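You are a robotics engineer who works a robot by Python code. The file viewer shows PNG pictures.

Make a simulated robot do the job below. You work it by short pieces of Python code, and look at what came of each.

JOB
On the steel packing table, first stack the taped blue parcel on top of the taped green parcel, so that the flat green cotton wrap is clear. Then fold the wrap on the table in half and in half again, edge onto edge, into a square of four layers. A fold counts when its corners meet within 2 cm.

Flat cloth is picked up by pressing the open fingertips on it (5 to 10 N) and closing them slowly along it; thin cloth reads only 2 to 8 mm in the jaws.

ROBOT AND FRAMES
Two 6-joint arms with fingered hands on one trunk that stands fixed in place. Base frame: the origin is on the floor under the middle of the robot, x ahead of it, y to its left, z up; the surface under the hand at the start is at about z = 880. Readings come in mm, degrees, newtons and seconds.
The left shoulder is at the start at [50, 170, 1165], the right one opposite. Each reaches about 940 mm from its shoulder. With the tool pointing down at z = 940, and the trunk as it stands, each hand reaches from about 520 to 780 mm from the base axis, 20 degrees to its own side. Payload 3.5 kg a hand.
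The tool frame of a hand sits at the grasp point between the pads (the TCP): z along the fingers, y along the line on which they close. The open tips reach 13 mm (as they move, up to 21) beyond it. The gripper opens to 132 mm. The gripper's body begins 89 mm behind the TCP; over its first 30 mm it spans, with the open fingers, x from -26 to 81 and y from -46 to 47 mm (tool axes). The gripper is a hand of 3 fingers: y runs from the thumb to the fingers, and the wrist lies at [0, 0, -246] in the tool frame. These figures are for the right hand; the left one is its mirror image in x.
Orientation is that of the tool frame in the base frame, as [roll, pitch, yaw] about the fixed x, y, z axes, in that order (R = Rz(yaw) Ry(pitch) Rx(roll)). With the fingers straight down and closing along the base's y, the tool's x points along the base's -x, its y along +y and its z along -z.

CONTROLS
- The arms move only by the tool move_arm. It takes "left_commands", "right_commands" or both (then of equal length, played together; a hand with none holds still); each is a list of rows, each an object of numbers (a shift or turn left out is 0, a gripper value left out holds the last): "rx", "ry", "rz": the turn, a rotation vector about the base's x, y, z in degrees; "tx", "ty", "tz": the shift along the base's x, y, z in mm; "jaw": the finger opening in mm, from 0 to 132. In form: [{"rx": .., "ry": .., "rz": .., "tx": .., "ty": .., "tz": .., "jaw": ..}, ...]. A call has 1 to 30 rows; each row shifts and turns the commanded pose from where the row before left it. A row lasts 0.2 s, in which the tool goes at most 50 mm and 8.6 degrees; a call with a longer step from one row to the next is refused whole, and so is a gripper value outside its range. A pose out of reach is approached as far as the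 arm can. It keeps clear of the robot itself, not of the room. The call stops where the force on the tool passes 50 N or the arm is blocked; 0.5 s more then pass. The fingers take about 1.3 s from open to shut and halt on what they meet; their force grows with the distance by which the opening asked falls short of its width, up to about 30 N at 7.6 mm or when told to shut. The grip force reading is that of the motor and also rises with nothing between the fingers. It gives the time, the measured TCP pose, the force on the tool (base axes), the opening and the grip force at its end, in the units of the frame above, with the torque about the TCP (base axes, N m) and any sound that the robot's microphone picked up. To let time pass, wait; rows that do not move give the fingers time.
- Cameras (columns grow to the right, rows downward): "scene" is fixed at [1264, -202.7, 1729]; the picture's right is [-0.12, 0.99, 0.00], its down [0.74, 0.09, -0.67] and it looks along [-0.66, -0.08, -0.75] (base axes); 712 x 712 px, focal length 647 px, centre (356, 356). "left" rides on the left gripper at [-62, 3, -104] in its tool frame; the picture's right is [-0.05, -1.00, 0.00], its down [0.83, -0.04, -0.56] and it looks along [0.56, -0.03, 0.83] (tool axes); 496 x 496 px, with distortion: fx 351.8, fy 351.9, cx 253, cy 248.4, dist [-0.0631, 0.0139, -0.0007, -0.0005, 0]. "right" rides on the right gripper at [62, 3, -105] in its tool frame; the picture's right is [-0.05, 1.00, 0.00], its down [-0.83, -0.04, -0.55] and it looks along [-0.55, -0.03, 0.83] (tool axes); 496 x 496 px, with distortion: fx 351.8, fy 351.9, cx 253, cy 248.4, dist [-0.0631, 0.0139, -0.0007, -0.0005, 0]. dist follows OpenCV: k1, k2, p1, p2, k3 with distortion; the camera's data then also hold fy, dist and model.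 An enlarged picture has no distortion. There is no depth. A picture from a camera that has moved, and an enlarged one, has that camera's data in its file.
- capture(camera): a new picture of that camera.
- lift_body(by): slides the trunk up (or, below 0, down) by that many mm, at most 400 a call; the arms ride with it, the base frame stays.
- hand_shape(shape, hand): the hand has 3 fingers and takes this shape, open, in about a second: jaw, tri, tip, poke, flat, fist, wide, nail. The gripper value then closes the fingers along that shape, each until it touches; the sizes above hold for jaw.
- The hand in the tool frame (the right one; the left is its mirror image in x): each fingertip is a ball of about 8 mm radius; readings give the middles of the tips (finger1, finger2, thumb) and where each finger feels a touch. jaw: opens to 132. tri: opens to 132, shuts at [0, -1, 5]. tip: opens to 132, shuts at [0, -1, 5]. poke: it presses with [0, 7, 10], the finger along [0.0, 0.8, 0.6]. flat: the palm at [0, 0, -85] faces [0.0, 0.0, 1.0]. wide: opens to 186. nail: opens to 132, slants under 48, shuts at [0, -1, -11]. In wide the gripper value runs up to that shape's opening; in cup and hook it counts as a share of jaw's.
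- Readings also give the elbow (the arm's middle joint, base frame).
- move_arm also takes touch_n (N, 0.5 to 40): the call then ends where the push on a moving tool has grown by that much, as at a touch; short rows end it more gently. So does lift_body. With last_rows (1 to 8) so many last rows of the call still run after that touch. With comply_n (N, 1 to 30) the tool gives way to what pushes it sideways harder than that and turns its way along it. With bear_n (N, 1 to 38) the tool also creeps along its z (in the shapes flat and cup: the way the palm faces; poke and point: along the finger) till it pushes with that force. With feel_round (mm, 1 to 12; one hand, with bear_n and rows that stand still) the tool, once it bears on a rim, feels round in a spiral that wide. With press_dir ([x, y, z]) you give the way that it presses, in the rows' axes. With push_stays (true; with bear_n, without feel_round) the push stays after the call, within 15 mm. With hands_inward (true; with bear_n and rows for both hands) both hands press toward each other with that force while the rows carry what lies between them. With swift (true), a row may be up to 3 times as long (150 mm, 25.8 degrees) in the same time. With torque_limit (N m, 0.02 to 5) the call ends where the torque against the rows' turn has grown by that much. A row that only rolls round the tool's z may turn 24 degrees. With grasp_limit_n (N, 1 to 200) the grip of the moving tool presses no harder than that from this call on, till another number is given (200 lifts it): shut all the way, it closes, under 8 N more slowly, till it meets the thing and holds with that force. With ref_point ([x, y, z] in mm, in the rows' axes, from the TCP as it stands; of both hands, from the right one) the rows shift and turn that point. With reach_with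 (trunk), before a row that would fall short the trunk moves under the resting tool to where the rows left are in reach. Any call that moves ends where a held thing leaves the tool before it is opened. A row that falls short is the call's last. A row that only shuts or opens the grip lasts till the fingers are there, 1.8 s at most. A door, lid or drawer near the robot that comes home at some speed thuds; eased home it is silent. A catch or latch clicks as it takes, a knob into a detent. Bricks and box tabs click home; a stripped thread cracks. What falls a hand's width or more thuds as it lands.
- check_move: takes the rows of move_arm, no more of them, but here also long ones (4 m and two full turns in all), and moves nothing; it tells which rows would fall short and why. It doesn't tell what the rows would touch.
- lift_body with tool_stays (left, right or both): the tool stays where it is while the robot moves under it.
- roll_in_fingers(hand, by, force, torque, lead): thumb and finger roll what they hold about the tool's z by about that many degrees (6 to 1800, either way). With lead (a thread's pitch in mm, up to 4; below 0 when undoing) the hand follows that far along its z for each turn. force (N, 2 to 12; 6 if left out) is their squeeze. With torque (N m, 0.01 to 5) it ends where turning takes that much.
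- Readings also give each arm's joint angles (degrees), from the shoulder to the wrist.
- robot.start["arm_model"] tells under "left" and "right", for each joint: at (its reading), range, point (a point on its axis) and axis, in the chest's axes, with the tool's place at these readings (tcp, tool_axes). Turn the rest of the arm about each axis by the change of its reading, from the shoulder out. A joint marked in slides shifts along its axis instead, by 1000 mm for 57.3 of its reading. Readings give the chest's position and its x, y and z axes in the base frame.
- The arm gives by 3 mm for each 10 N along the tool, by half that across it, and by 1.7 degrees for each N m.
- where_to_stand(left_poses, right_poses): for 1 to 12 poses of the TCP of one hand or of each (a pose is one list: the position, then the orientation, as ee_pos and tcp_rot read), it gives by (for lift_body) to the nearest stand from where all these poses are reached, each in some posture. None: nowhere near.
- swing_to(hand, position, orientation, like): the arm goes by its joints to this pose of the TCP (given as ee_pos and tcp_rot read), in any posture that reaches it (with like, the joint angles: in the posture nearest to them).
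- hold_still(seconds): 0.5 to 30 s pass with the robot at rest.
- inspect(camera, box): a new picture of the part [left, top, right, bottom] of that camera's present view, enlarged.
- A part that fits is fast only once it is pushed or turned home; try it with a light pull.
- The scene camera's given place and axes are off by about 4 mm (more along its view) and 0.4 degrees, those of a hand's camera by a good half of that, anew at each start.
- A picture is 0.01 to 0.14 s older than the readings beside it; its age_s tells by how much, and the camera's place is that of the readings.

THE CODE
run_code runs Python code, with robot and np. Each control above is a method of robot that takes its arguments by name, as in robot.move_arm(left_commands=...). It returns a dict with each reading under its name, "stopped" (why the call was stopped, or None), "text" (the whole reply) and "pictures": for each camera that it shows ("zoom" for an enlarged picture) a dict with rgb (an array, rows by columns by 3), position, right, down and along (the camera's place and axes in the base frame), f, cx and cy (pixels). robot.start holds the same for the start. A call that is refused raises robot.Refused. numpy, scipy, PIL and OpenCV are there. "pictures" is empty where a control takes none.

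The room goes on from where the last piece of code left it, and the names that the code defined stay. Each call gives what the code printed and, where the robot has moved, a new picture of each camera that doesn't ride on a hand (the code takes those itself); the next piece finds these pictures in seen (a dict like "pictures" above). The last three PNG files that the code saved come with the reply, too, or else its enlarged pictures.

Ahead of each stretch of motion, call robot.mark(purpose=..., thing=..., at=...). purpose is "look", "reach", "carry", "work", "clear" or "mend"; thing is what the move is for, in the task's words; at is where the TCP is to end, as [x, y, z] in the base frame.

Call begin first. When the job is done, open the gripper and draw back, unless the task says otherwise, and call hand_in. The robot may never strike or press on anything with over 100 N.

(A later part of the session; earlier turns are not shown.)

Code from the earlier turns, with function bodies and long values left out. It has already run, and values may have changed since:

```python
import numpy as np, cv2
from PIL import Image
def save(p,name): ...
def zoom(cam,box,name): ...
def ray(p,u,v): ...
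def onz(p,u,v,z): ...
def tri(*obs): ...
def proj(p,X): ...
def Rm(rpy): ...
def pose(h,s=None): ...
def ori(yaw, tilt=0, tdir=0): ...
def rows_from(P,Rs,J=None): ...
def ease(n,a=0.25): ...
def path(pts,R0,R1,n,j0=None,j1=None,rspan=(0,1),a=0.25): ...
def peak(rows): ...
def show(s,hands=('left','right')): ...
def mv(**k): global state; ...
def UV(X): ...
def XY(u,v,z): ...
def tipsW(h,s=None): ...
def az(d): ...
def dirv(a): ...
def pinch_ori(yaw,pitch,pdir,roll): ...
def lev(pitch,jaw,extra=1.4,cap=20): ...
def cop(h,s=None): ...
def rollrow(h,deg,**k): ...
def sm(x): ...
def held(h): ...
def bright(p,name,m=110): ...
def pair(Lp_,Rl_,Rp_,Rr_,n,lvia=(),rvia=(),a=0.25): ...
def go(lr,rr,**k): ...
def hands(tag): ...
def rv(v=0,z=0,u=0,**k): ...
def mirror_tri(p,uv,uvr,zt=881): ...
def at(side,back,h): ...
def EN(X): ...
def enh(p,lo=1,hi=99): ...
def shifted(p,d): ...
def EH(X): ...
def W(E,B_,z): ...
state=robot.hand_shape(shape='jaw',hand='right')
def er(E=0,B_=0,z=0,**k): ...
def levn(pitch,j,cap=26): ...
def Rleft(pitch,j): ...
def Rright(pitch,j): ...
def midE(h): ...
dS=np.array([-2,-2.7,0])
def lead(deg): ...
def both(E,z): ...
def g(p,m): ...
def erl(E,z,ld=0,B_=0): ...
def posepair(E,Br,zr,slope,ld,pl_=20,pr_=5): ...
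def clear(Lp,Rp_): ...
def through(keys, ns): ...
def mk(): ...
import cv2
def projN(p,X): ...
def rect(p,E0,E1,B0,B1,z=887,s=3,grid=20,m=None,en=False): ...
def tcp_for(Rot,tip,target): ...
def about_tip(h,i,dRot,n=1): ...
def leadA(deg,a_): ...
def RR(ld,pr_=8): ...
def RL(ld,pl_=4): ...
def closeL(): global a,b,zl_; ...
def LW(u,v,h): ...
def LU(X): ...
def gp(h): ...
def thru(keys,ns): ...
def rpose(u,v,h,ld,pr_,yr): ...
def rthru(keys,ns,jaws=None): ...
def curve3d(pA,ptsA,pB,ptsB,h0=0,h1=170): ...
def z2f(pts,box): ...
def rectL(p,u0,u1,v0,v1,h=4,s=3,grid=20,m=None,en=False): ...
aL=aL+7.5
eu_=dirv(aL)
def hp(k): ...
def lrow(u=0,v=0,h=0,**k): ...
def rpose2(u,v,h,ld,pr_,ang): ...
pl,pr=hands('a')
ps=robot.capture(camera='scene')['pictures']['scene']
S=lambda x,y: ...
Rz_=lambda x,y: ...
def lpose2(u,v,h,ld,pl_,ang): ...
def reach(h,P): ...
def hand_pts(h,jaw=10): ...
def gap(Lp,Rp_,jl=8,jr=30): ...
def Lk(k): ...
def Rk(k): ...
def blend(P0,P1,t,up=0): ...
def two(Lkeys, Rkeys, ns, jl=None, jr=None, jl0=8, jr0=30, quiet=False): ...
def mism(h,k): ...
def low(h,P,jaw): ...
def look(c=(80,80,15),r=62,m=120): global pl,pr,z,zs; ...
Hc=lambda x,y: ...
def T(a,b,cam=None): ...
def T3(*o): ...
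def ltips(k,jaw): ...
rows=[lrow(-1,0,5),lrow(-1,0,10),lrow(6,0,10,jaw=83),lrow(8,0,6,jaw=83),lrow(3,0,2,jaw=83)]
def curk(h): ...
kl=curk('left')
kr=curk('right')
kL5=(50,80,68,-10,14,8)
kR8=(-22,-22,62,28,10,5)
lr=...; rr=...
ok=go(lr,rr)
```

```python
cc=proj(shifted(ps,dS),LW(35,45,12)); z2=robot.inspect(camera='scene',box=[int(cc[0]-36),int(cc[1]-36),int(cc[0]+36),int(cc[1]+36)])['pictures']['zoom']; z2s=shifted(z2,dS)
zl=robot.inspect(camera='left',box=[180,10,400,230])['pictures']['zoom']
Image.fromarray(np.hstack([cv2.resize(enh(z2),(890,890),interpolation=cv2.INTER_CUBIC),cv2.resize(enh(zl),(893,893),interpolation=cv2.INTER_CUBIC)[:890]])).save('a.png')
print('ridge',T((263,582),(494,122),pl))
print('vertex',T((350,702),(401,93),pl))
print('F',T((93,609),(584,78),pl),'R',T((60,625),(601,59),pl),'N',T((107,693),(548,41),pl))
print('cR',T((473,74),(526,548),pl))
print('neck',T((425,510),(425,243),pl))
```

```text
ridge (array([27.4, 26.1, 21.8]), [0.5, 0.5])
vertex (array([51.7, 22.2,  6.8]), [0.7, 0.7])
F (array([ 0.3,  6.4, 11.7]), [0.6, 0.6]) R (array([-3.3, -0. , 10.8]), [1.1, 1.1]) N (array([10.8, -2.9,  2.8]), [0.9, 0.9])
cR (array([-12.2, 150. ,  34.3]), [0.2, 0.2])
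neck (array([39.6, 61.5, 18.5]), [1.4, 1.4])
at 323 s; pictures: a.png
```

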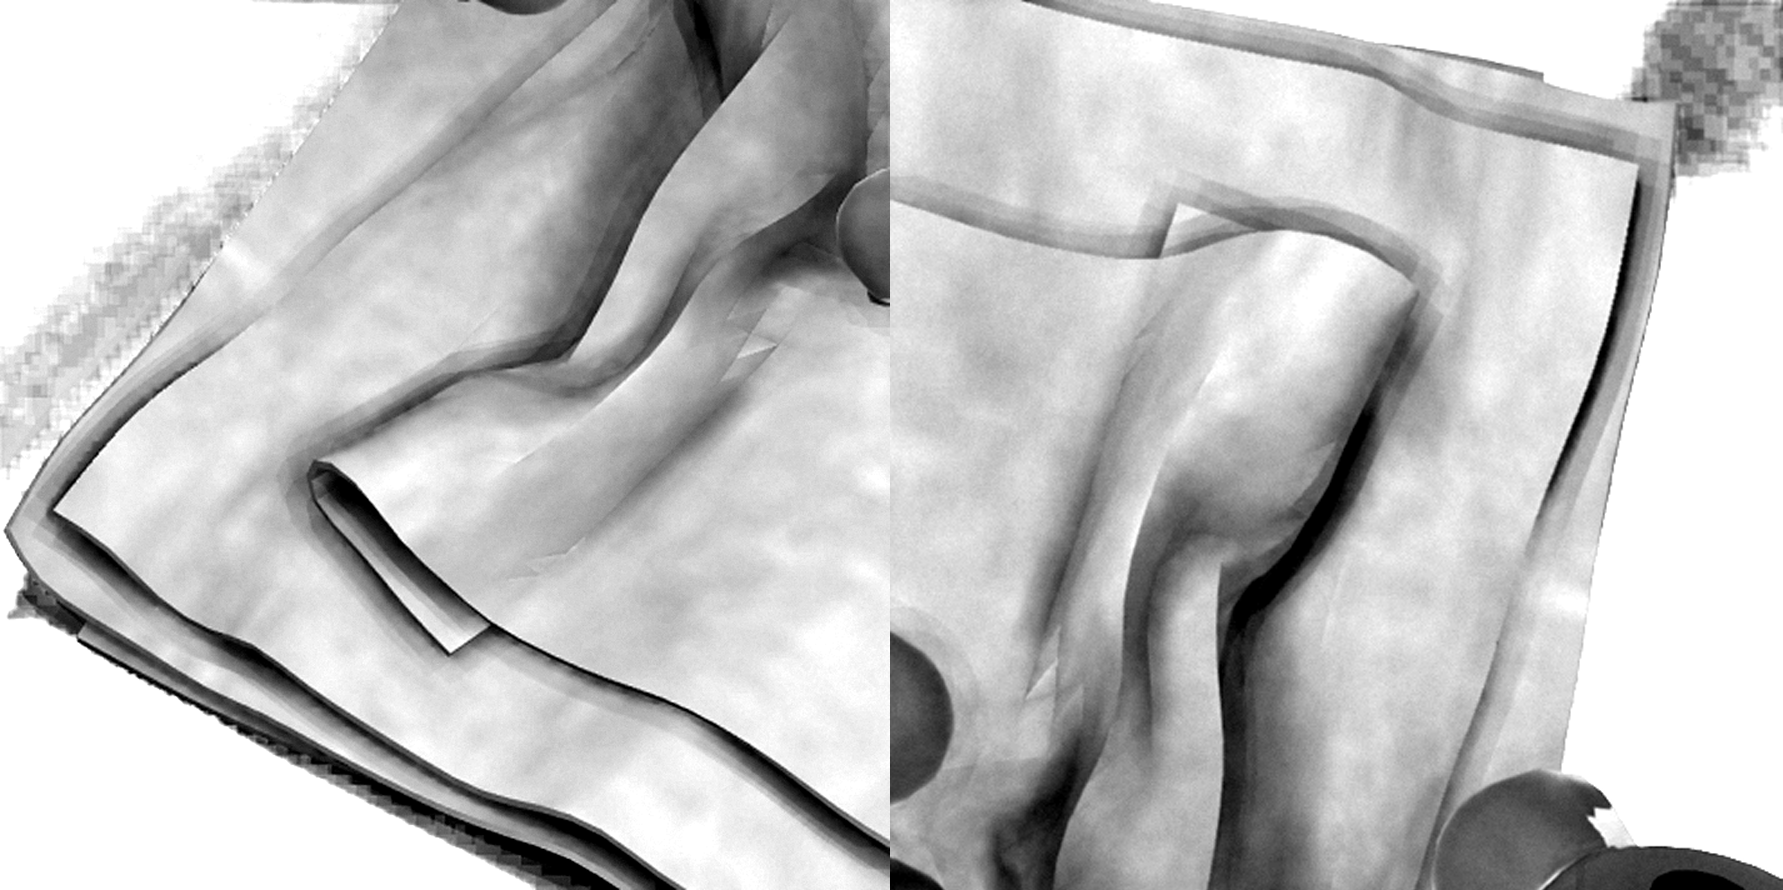

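```python
A_=lambda x,y:(x*712/890,y*712/890); B2=lambda x,y:((x-890)*496/893,y*496/893)
print('ridge'); curve3d(z2s,[A_(325,458),A_(390,418),A_(460,375),A_(520,366),A_(570,357),A_(600,290),A_(650,200)],zl,[B2(1417,292),B2(1380,380),B2(1335,470),B2(1300,535),B2(1250,580),B2(1222,600),B2(1222,700),B2(1222,800),B2(1215,885)],0,50)
print('pleat'); curve3d(z2s,[A_(520,460),A_(570,425),A_(620,385),A_(665,330),A_(690,285)],zl,[B2(1225,350),B2(1185,420),B2(1150,490),B2(1130,560),B2(1122,650),B2(1110,740)],0,50)
print('open edge'); curve3d(z2s,[A_(345,480),A_(380,520),A_(430,575),A_(490,625),A_(560,665),A_(680,710)],zl,[B2(1417,292),B2(1370,255),B2(1300,230),B2(1250,233),B2(1165,258),B2(1100,255),B2(980,228),B2(890,200)],0,50)
def rtips(k,jaw):
    P=Rk(k); y=jaw/2+8
    return [LU(P[0]+P[1].apply(t)).round(1) for t in ([12,y,4.8],[-11.9,y-.5,5.2],[-0.3,-y,4])]
kp=(31,38,23,25,0,-3); print(rtips(kp,16),reach('right',Rk(kp)))
kL6=(123,47,36,-18,0,55); print(ltips(kL6,4),reach('left',Lk(kL6)),clear(Lk(kL6),Rk(kp)),gap(Lk(kL6),Rk(kp),4,16))
for k in ((45,16,25,-10,3,3),(35,16,30,-15,3,3),(25,12,13,15,10,3)): print(k,reach('right',Rk(k)),clear(Lk(kL6),Rk(k)),gap(Lk(kL6),Rk(k),4,4))
```

```text
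ridge
(260.0, 366.4) 0.4 [24.0, 33.0, 14.0]
(312.0, 334.4) 0.7 [27.0, 43.0, 14.0]
(368.0, 300.0) 0.9 [31.0, 53.0, 16.0]
(416.0, 292.8) 0.5 [35.0, 60.0, 14.0]
(456.0, 285.6) 2.8 [34.0, 74.0, 0.0]
(480.0, 232.0) 0.6 [32.0, 83.0, 4.0]
(520.0, 160.0) 0.4 [33.0, 93.0, 14.0]
pleat
(416.0, 368.0) 0.9 [48.0, 43.0, 22.0]
(456.0, 340.0) 0.5 [50.0, 50.0, 24.0]
(496.0, 308.0) 0.7 [52.0, 59.0, 24.0]
(532.0, 264.0) 0.4 [51.0, 70.0, 24.0]
(552.0, 228.0) 0.3 [52.0, 74.0, 30.0]
open edge
(276.0, 384.0) 2.0 [33.0, 25.0, 25.0]
(304.0, 416.0) 1.1 [40.0, 24.0, 23.0]
(344.0, 460.0) 2.0 [47.0, 26.0, 15.0]
(392.0, 500.0) 1.6 [55.0, 28.0, 9.0]
(448.0, 532.0) 1.0 [65.0, 29.0, 8.0]
(544.0, 568.0) 5.6 [83.0, 30.0, 13.0]
[array([17.6, 26.7, 15. ]), array([19.4, 50.5, 14.9]), array([46.8, 37.5, 29.3])] 567
[array([133.3,  52.1,  30. ]), array([112.2,  64.5,  28.8]), array([111.8,  40.4,  36.8])] 662 246 (17, (0, -51, -47), (0, -53, -47))
(45, 16, 25, -10, 3, 3) 658 113 (-17, (0, -51, -47), (0, -40, -80))
(35, 16, 30, -15, 3, 3) 662 103 (-17, (0, -51, -47), (0, -40, -80))
(25, 12, 13, 15, 10, 3) 652 229 (21, (0, -45, -40), (0, -51, -47))
at 323 s; pictures: none, as the robot has not moved
```

```python
kL6=(150,85,48,-25,8,30)
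kp=(33.5,38,24.2,25,0,-3); kq=(44.5,37.4,24,25,0,-3); print(rtips(kp,24),rtips(kq,24))
kl=curk('left'); kr=curk('right')
lr,rr=two([kl,(105,82,62,-19,11,20),kL6,kL6,kL6],[kr,(0,8,62,27,5,1),(27,35,44,25,0,-3),kp,kq],[3,3,3,3],jl=[34,22,12,4]+[None]*8,jr=[None,None,16,25]+[None]*8,jl0=10,jr0=24)
robot.mark(purpose='mend',thing='untuck the top corner of the green cotton wrap',at=[float(x) for x in Rk(kq)[0]])
ok=go(lr,rr); print(ok,state['stopped']); show(state); print([LU(t).round(1) for t in tipsW('right')])
look(c=(45,45,10),r=45)
```

```text
[array([16.4, 26.9, 14.5]), array([18.3, 50.7, 14.4]), array([52.9, 37.3, 32.2])] [array([27.4, 26.3, 14.3]), array([29.3, 50.1, 14.2]), array([63.9, 36.7, 32. ])]
clear 237 gap (43, (0, -52, -47), (0, -55, -47)) reach 620 675
True None
t 326.0 stopped None
left [660.2, -132.3, 929.6] [-155.0, 7.5, -177.9] F [0.3, -0.4, 0.3] M [-0.01, -0.01, -0.02] open 3.2 grip 0.1 tips [[-11.8, 10.3, 4.4], [12.1, 8.6, 5.2], [0.0, -10.8, 4.3]] q [-19.0, 88.9, 0.0, 10.9, 21.5, -73.7, 106.1]
right [652.7, -246.9, 907.2] [-155.2, -0.1, -34.3] F [0.9, 0.3, -0.4] M [-0.05, 0.01, -0.03] open 25.6 grip 0.0 tips [[12.0, 20.4, 4.8], [-12.8, 19.9, 4.5], [0.7, -21.4, 4.8]] q [16.8, 86.7, 0.0, 8.4, 24.0, -79.6, 104.4]
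    left joints allow a turn about the tool's z of: [270.0, -60.0]
    right joints allow a turn about the tool's z of: [60.0, -270.0]
    chest position: [0.3, -0.6, 1165.3]
[array([28.1, 28.3, 13.8]), array([29.8, 53. , 14.2]), array([66.6, 37.5, 31.3])]
at 326 s; pictures: scene, b.png, a.png
```

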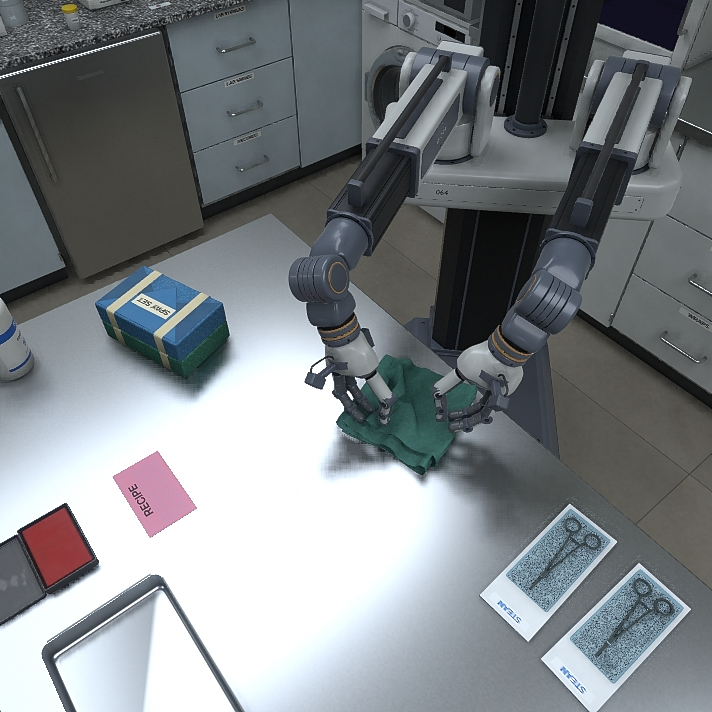

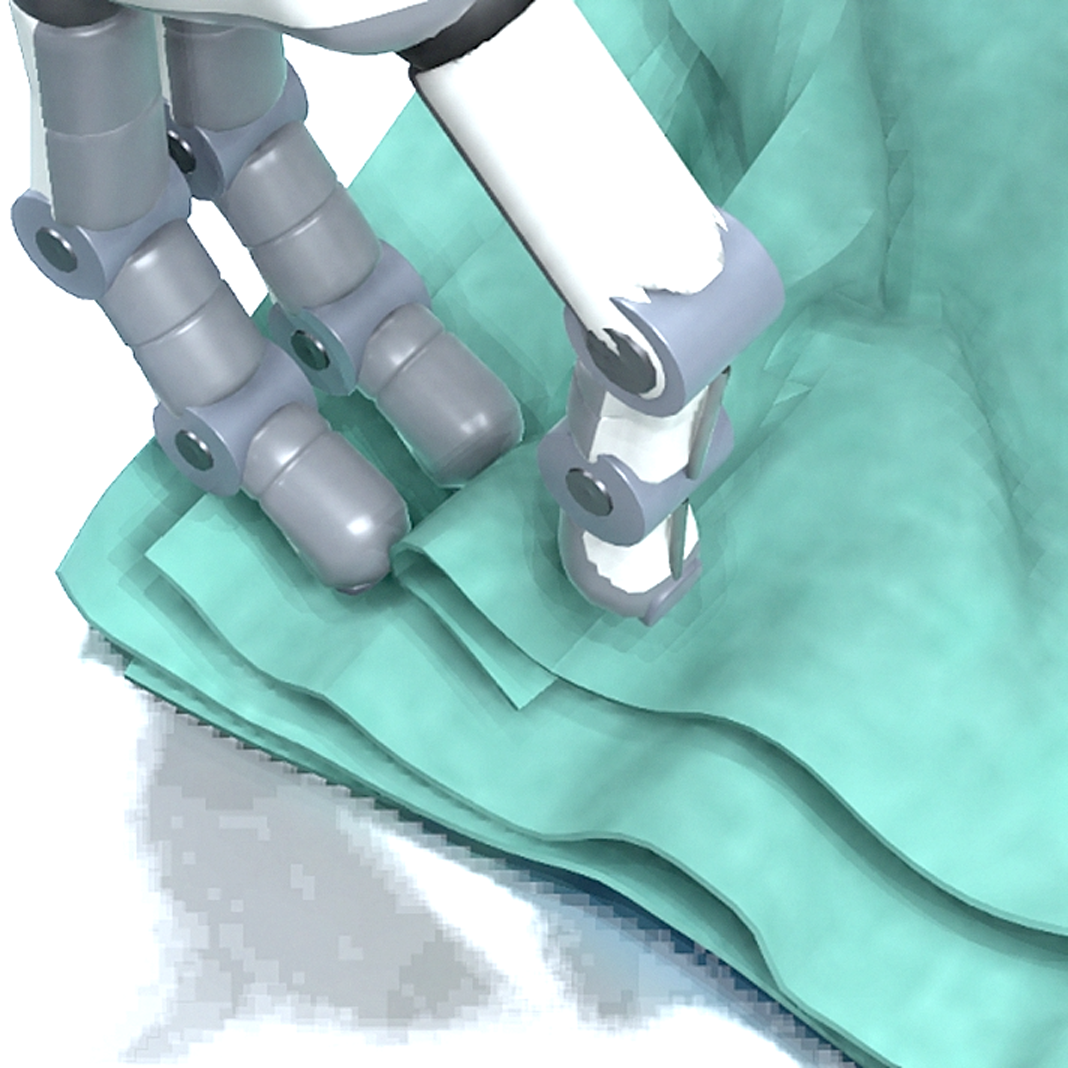

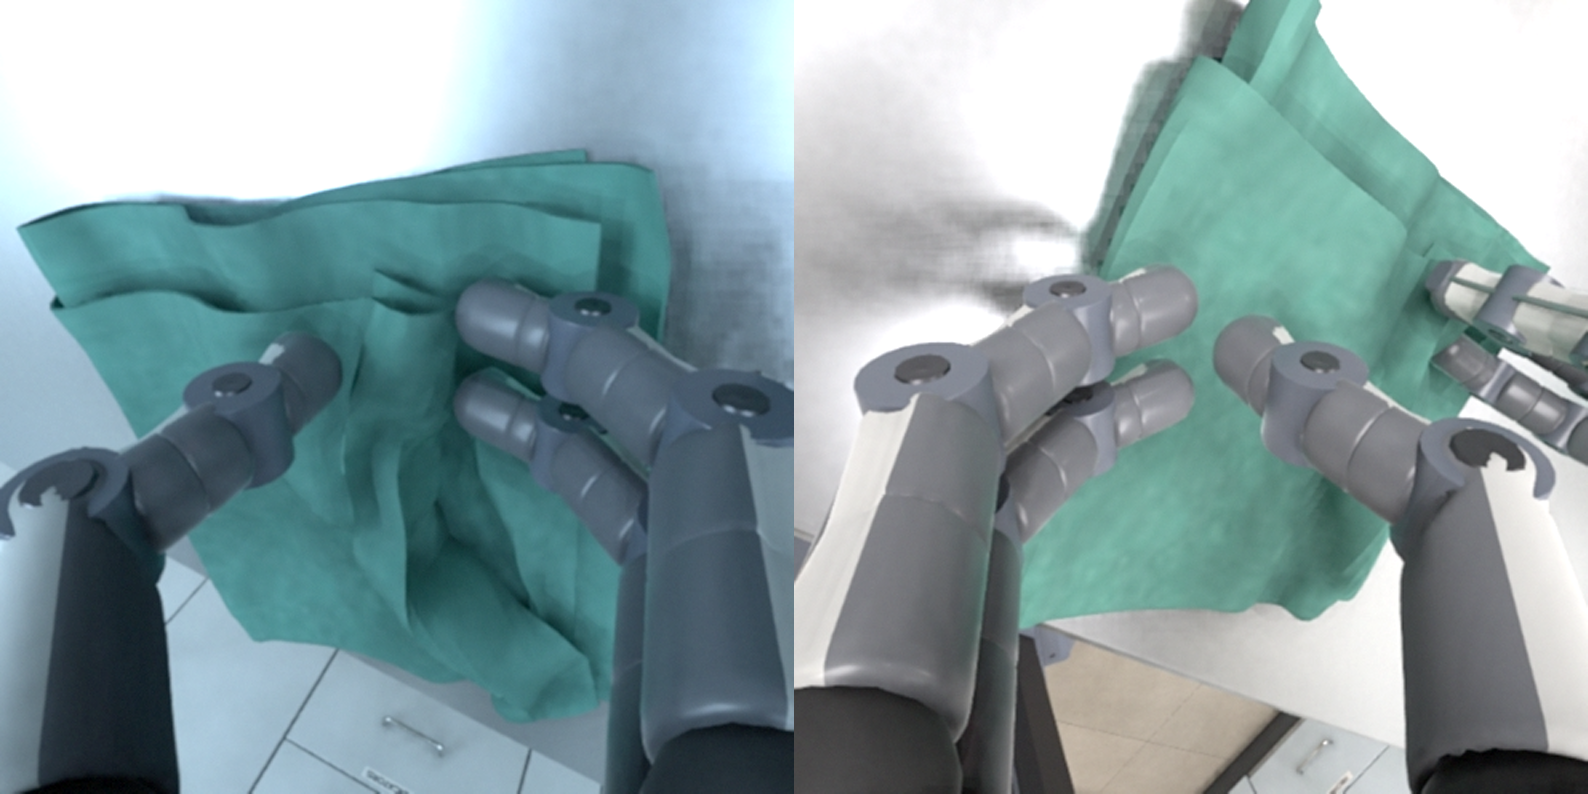

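```python
print('F',T((146,552),(601,225)),'R',T((58,572),(655,172)),'N',T((124,678),(584,149)),'L',T((519,708),(376,268)),'ridge',T((393,550),(462,305)))
p0,R0=pose('right'); tp=np.array(state['right_fingertips']); fm=(tp[0]+tp[1])/2; F0=p0+R0.apply(fm)
P=[p0];Rs=[R0];J=[None]
for dl,du,dh,j,y in ((-6,0.5,1.5,None,20.1),(-11,1,2.5,None,20.1),(-11,3,2.5,14,15),(-11,5,2.5,5,10),(-11,6,2.5,0,6.5),(-11,6,2.5,0,6.5)):
    Ri=leadA(dl,aL)*R0; P.append(F0+eu_*du+[0,0,dh]-Ri.apply([fm[0],y,fm[2]])); Rs.append(Ri); J.append(j)
    print(LU(P[-1]+Ri.apply([0,y,4.6])).round(1),LU(P[-1]+Ri.apply([0,-y-1,4.6])).round(1))
mv(right_commands=rows_from(P,Rs,J),grasp_limit_n=15); show(state,['right']); print([LU(t).round(1) for t in tipsW('right')])
look(c=(45,45,10),r=45)
```

```text
F (array([ 6.6, 10.5, 12.1]), [1.1, 1.1]) R (array([-1.7,  1.7,  9.7]), [0.9, 0.9]) N (array([12.1, -1. ,  0.5]), [1.3, 1.3]) L (array([58.7, 24.1,  6.5]), [1.0, 1.0]) ridge (array([33.8, 28.2, 15.8]), [0.3, 0.3])
[29.4 40.2 15.6] [68.4 38.3 28.9]
[29.9 40.2 16.6] [69.9 38.3 26.4]
[31.9 40.2 16.6] [62.  38.8 24. ]
[33.9 40.2 16.6] [54.3 39.2 21.6]
[34.9 40.2 16.6] [48.5 39.6 19.9]
[34.9 40.2 16.6] [48.5 39.6 19.9]
t 327.7 stopped None
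right [649.3, -251.5, 902.6] [-165.7, -0.5, -34.0] F [1.3, 0.6, 0.5] M [0.01, 0.01, 0.02] open 0.2 grip 0.1 tips [[11.8, 8.2, 5.5], [-11.8, 5.2, 5.9], [0.0, -8.4, 4.7]] q [13.1, 87.8, 0.0, 9.0, 13.3, -82.2, 109.7]
    right joints allow a turn about the tool's z of: [60.0, -280.0]
    chest position: [0.3, -0.6, 1165.4]
[array([32.4, 28.4, 14.8]), array([36.5, 51.8, 15. ]), array([48.8, 39.4, 19.6])]
at 328 s; pictures: scene, b.png, a.png
```

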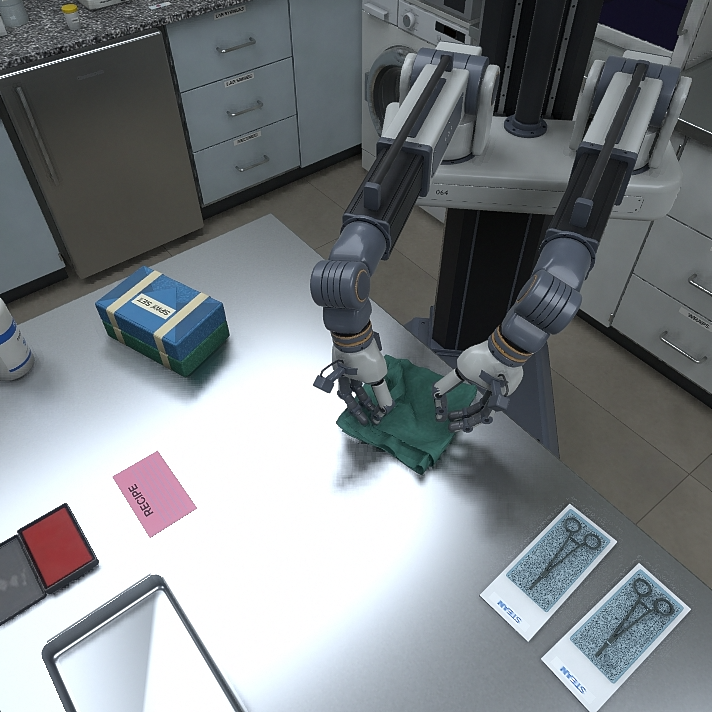

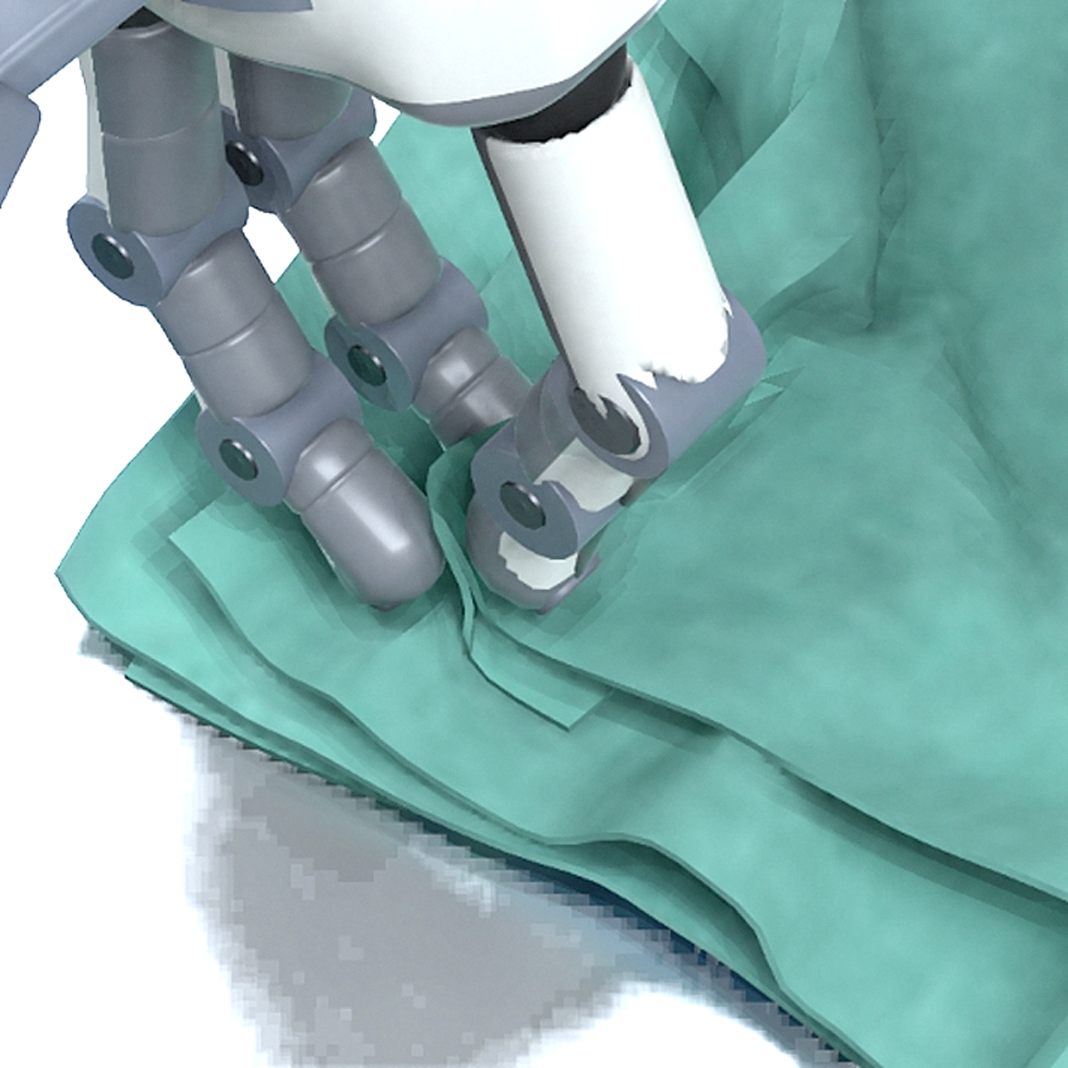

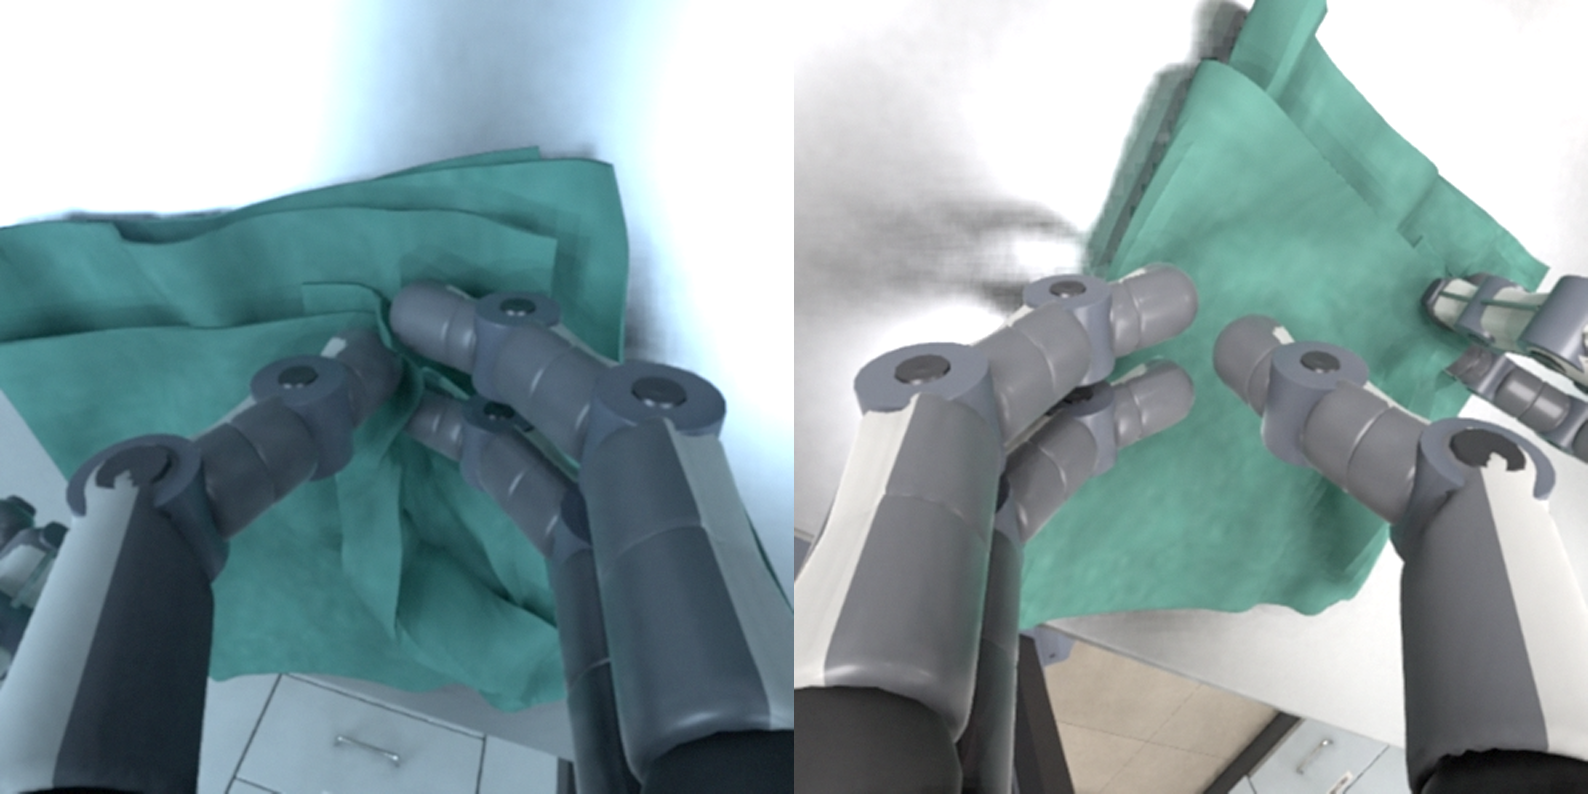

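```python
mv(right_commands=[dict(jaw=0),dict(jaw=0)],grasp_limit_n=15); show(state,['right'])
zr=robot.inspect(camera='right',box=[170,140,330,300])['pictures']['zoom']
Image.fromarray(cv2.resize(g(zr,120),(900,900),interpolation=cv2.INTER_CUBIC)).save('a.png')
```

```text
t 328.3 stopped None
right [649.3, -251.5, 902.7] [-165.7, -0.5, -34.0] F [0.2, 0.1, 0.8] M [0.02, -0.03, 0.01] open 0.2 grip 15.2 tips [[12.0, 3.7, 6.5], [-12.2, 4.3, 7.2], [0.8, -7.1, 5.4]] q [13.1, 87.8, 0.0, 9.0, 13.3, -82.2, 109.7]
    left_mean force: [0.12, 0.0, -0.09]
    right_mean force: [0.17, -0.43, 0.14]
    right joints allow a turn about the tool's z of: [60.0, -280.0]
    chest position: [0.3, -0.6, 1165.3]
at 328 s; pictures: scene, a.png
```

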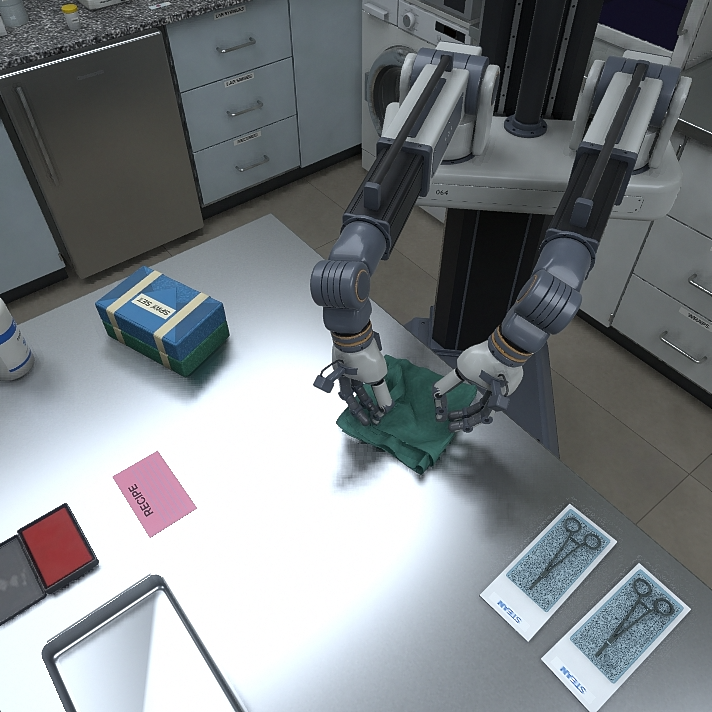

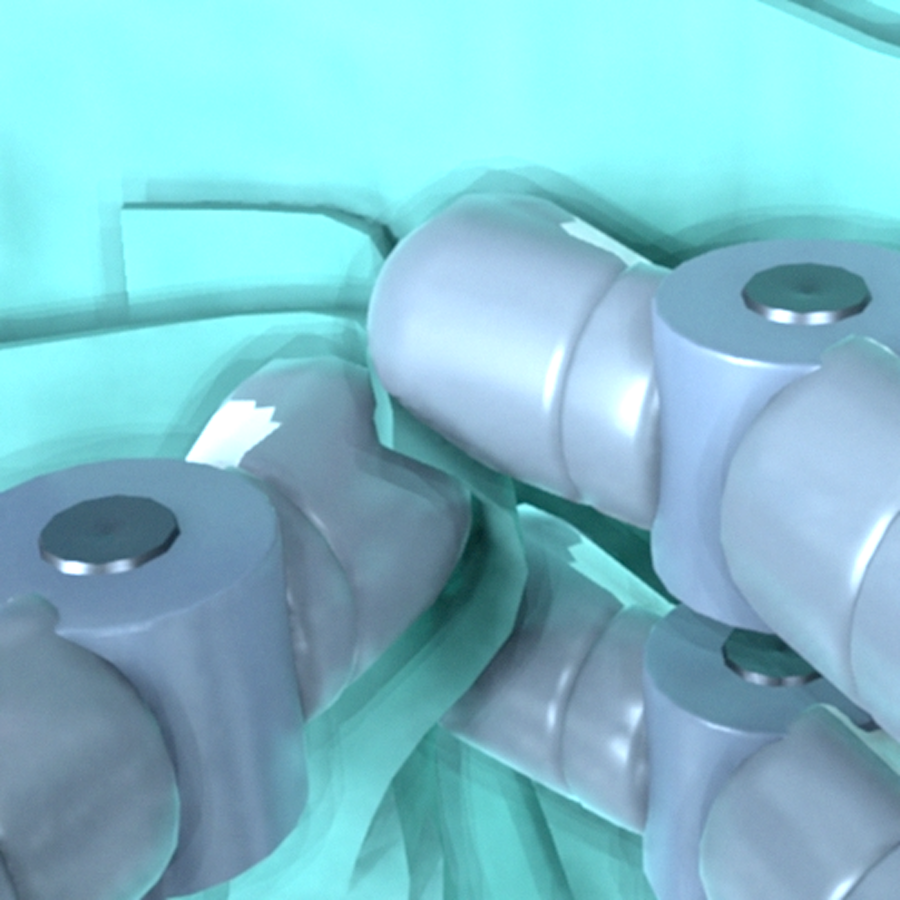

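```python
kr=curk('right'); kl=curk('left'); print(kr,kl)
kR9=(50,23,44,-26,1,3); kL7=(160,95,50,-27,10,30)
lr,rr=two([kl,(155,90,49,-26,9,30),kL7],[kr,(47,34,34,0,0,0),kR9],[4,5],jl0=4,jr0=0)
robot.mark(purpose='mend',thing='untuck the top corner of the green cotton wrap',at=[float(x) for x in Rk(kR9)[0]])
lr0,rr=two(None,[kr,(47,34,34,0,0,0),kR9],[4,5],jl0=4,jr0=0)
```

```text
(np.float64(39.3), np.float64(39.9), np.float64(19.0), np.float64(14.3), np.float64(-0.5), np.float64(-2.6)) (np.float64(149.8), np.float64(86.8), np.float64(48.1), np.float64(-25.0), np.float64(8.3), np.float64(29.9))
clear 150 gap (33, (0, -51, -47), (0, -20, -115)) reach 611 675
clear 130 gap (24, (0, -51, -47), (0, -20, -115)) reach 611 675
at 328 s; pictures: none, as the robot has not moved
```

```python
ok=go(lr0,rr); print(ok,state['stopped']); show(state,['right']); print([LU(t).round(1) for t in tipsW('right')])
look(c=(45,55,15),r=55)
```

```text
True None
t 330.7 stopped None
right [670.5, -251.8, 927.0] [153.8, 0.5, -28.5] F [0.3, 0.3, 0.5] M [0.05, 0.0, -0.02] open 0.2 grip 14.7 tips [[12.0, 3.7, 6.5], [-12.2, 4.3, 7.2], [0.8, -7.1, 5.4]] q [-1.2, 88.7, 0.0, 14.5, -22.8, -101.9, 117.6]
    left joints allow a turn about the tool's z of: [270.0, -60.0]
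    right joints allow a turn about the tool's z of: [50.0, -290.0]
    chest position: [0.3, -0.4, 1165.4]
[array([44.7,  9.4, 42.2]), array([42.7, 33.5, 42. ]), array([54.3, 21.1, 38.5])]
at 331 s; pictures: scene, b.png, a.png
```

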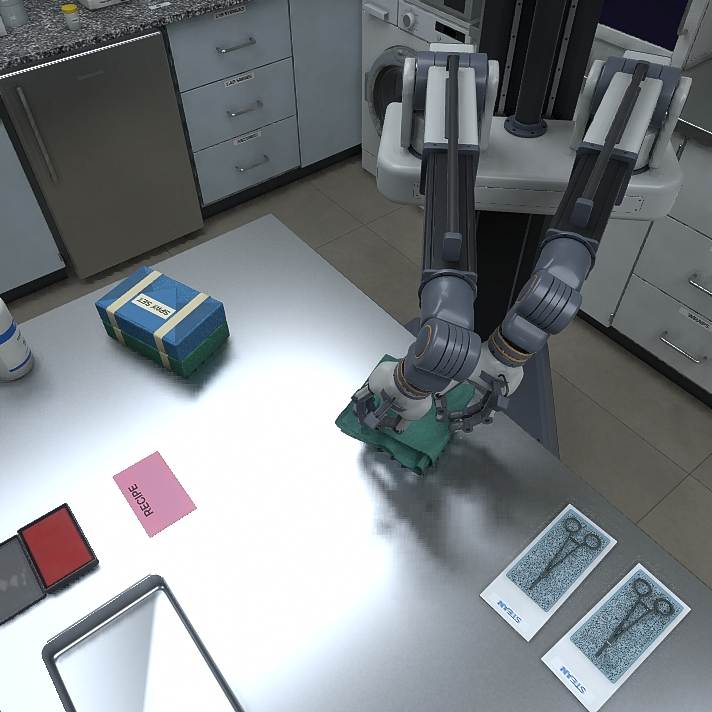

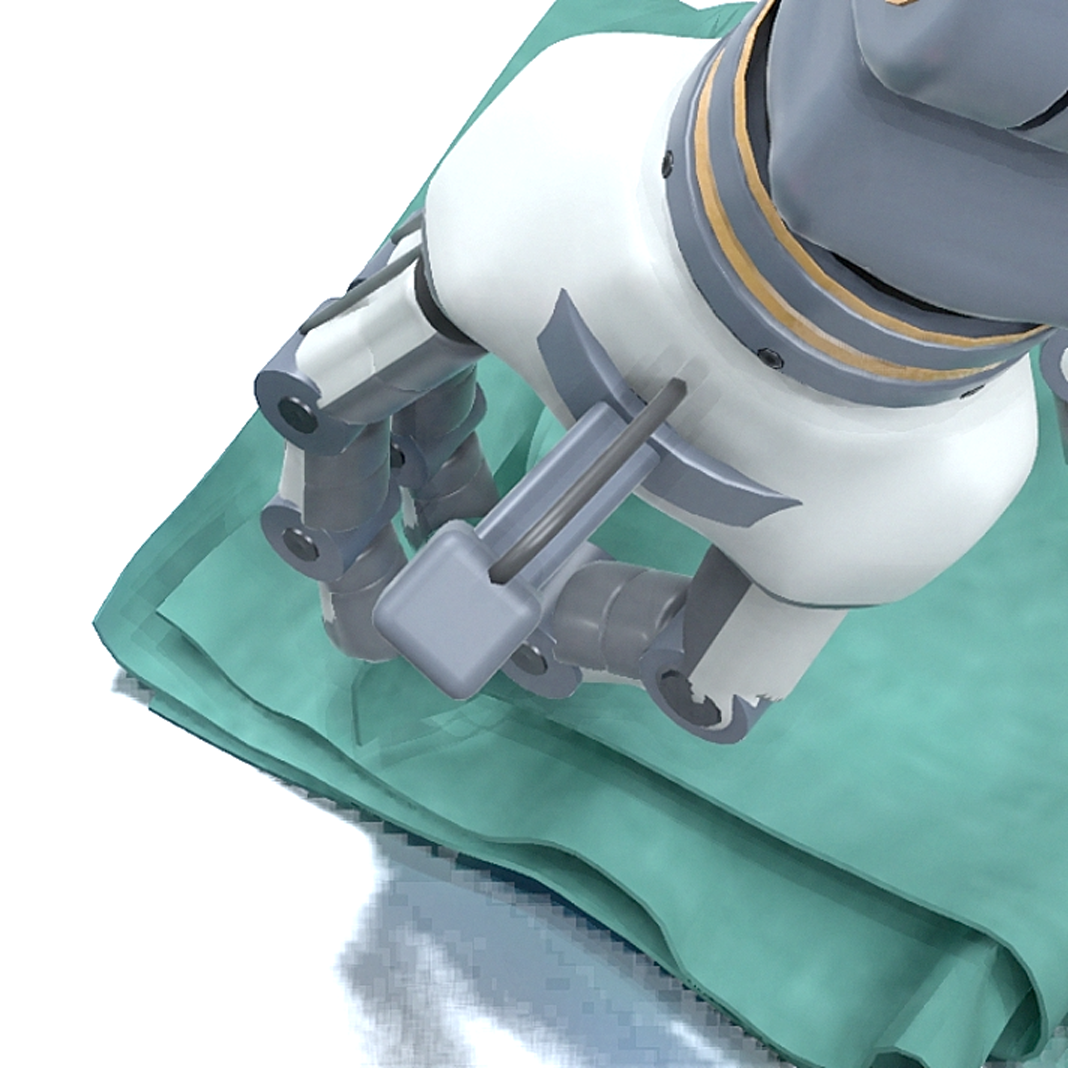

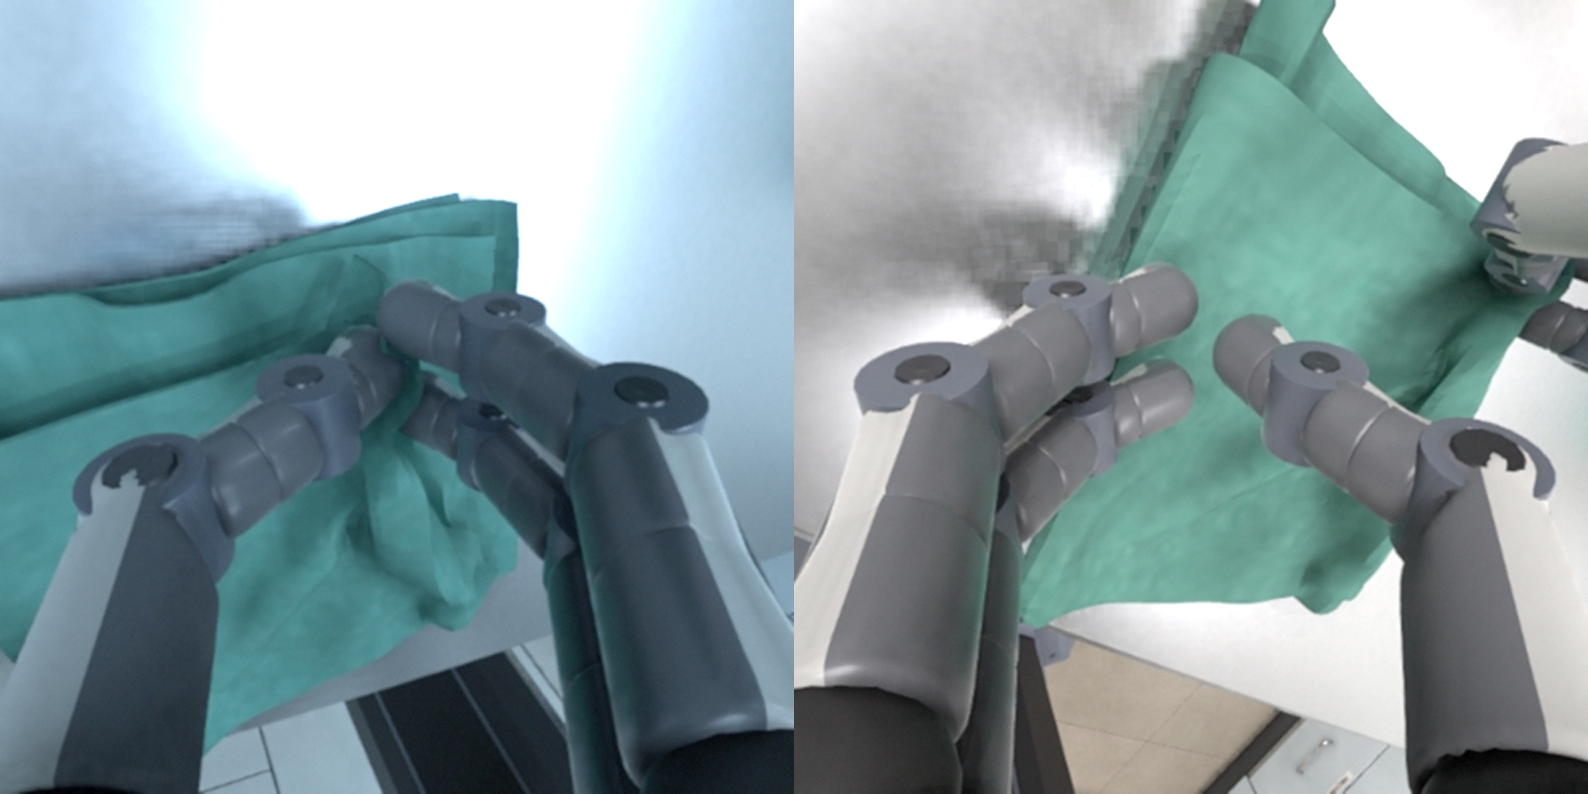

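```python
print('L',T((360,745),(355,256)),'knee',T((353,685),(383,280)))
print('F',T((157,612),(494,237)),'R',T((93,623),(517,204)),'N',T((149,707),(458,194)))
zr=robot.inspect(camera='right',box=[150,100,350,300])['pictures']['zoom']
Image.fromarray(cv2.resize(enh(zr),(900,900),interpolation=cv2.INTER_CUBIC)).save('a.png')
cc=proj(shifted(ps,dS),LW(45,15,15)); z2=robot.inspect(camera='scene',box=[int(cc[0]-24),int(cc[1]-24),int(cc[0]+24),int(cc[1]+24)])['pictures']['zoom']; z2s=shifted(z2,dS)
Image.fromarray(enh(z2)).save('b.png')
```

```text
L (array([39.3, 17.4, -8.3]), [1.2, 1.2]) knee (array([ 28.5,  28.9, -13.5]), [0.9, 0.9])
F (array([-3.7, 16. , -3.3]), [0.9, 0.9]) R (array([-9.1,  5.8, -0.1]), [0.8, 0.8]) N (array([  3.3,   4.8, -13.5]), [0.1, 0.1])
at 331 s; pictures: a.png, b.png
```

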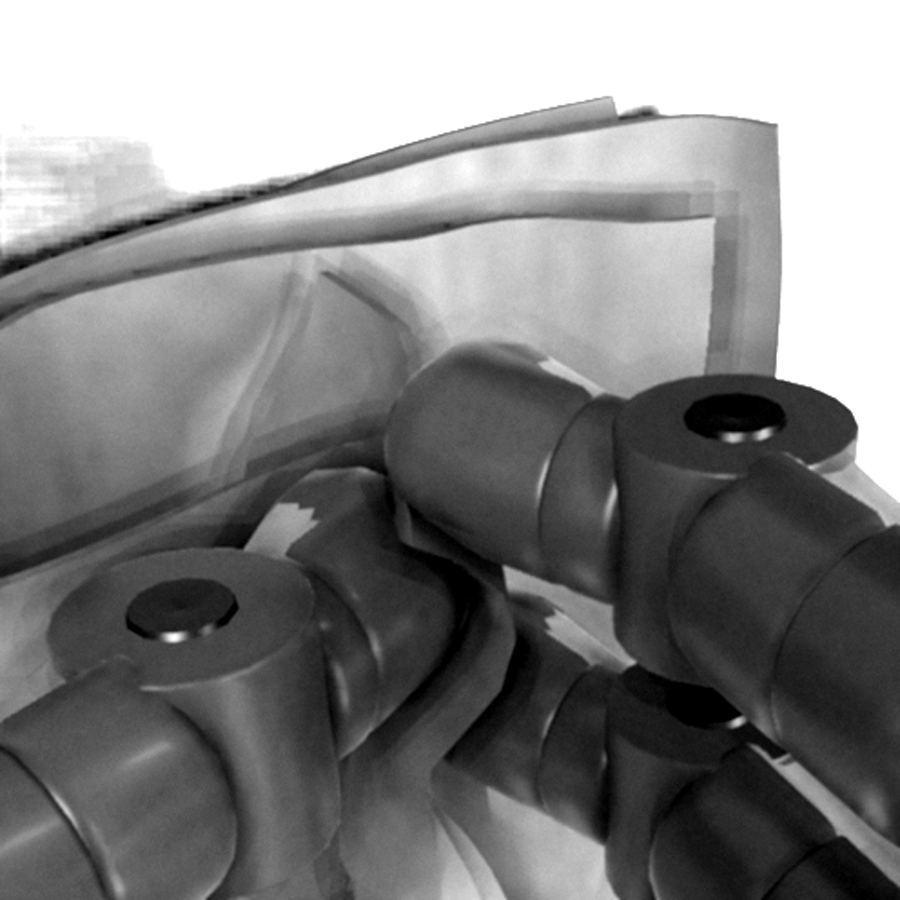

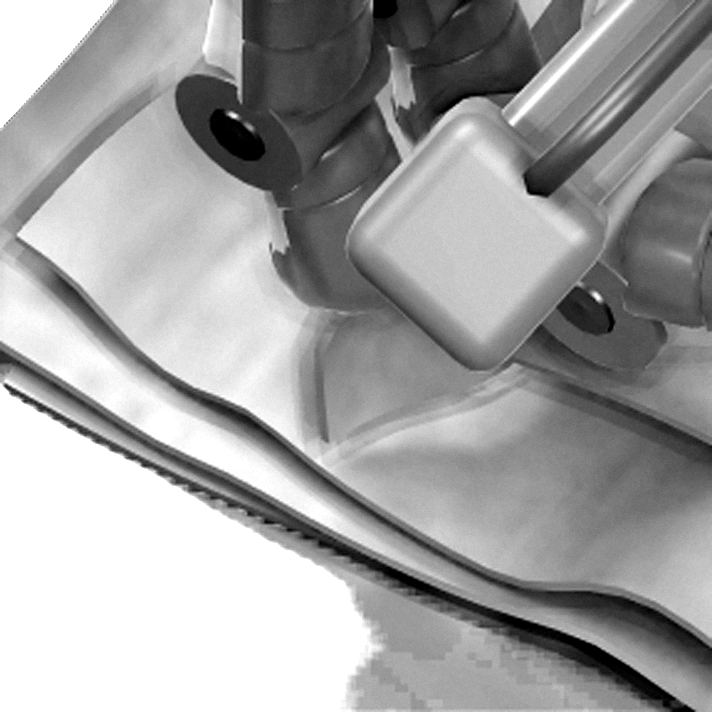

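```python
kRa=(82,29,19,-6,2,3)
lr0,rr=two(None,[kR9,(51,26,33,-26,1,3),(66,28,27,-19,1,3),kRa],[2,3,3],jl0=4,jr0=0)
robot.mark(purpose='mend',thing='lay the top corner of the green cotton wrap outward',at=[float(x) for x in Rk(kRa)[0]])
ok=go(lr0,rr); print(ok,state['stopped']); show(state,['right']); print([LU(t).round(1) for t in tipsW('right')])
look(c=(55,55,15),r=55)
```

```text
clear 128 gap (16, (0, -51, -47), (0, -20, -115)) reach 610 674
True None
t 332.7 stopped None
right [681.4, -219.0, 902.5] [174.0, 2.0, -28.5] F [-0.4, -0.1, 1.3] M [-0.01, 0.0, 0.0] open 0.2 grip 14.9 tips [[12.0, 3.7, 6.5], [-12.2, 4.3, 7.2], [0.8, -7.1, 5.4]] q [2.6, 88.6, 0.0, 13.2, -4.6, -92.9, 115.8]
    left joints allow a turn about the tool's z of: [270.0, -60.0]
    right joints allow a turn about the tool's z of: [50.0, -280.0]
    chest position: [0.3, -0.5, 1165.4]
[array([80.2, 17.3, 15.5]), array([78.4, 41.5, 15.7]), array([90.5, 29. , 15.9])]
at 333 s; pictures: scene, b.png, a.png
```

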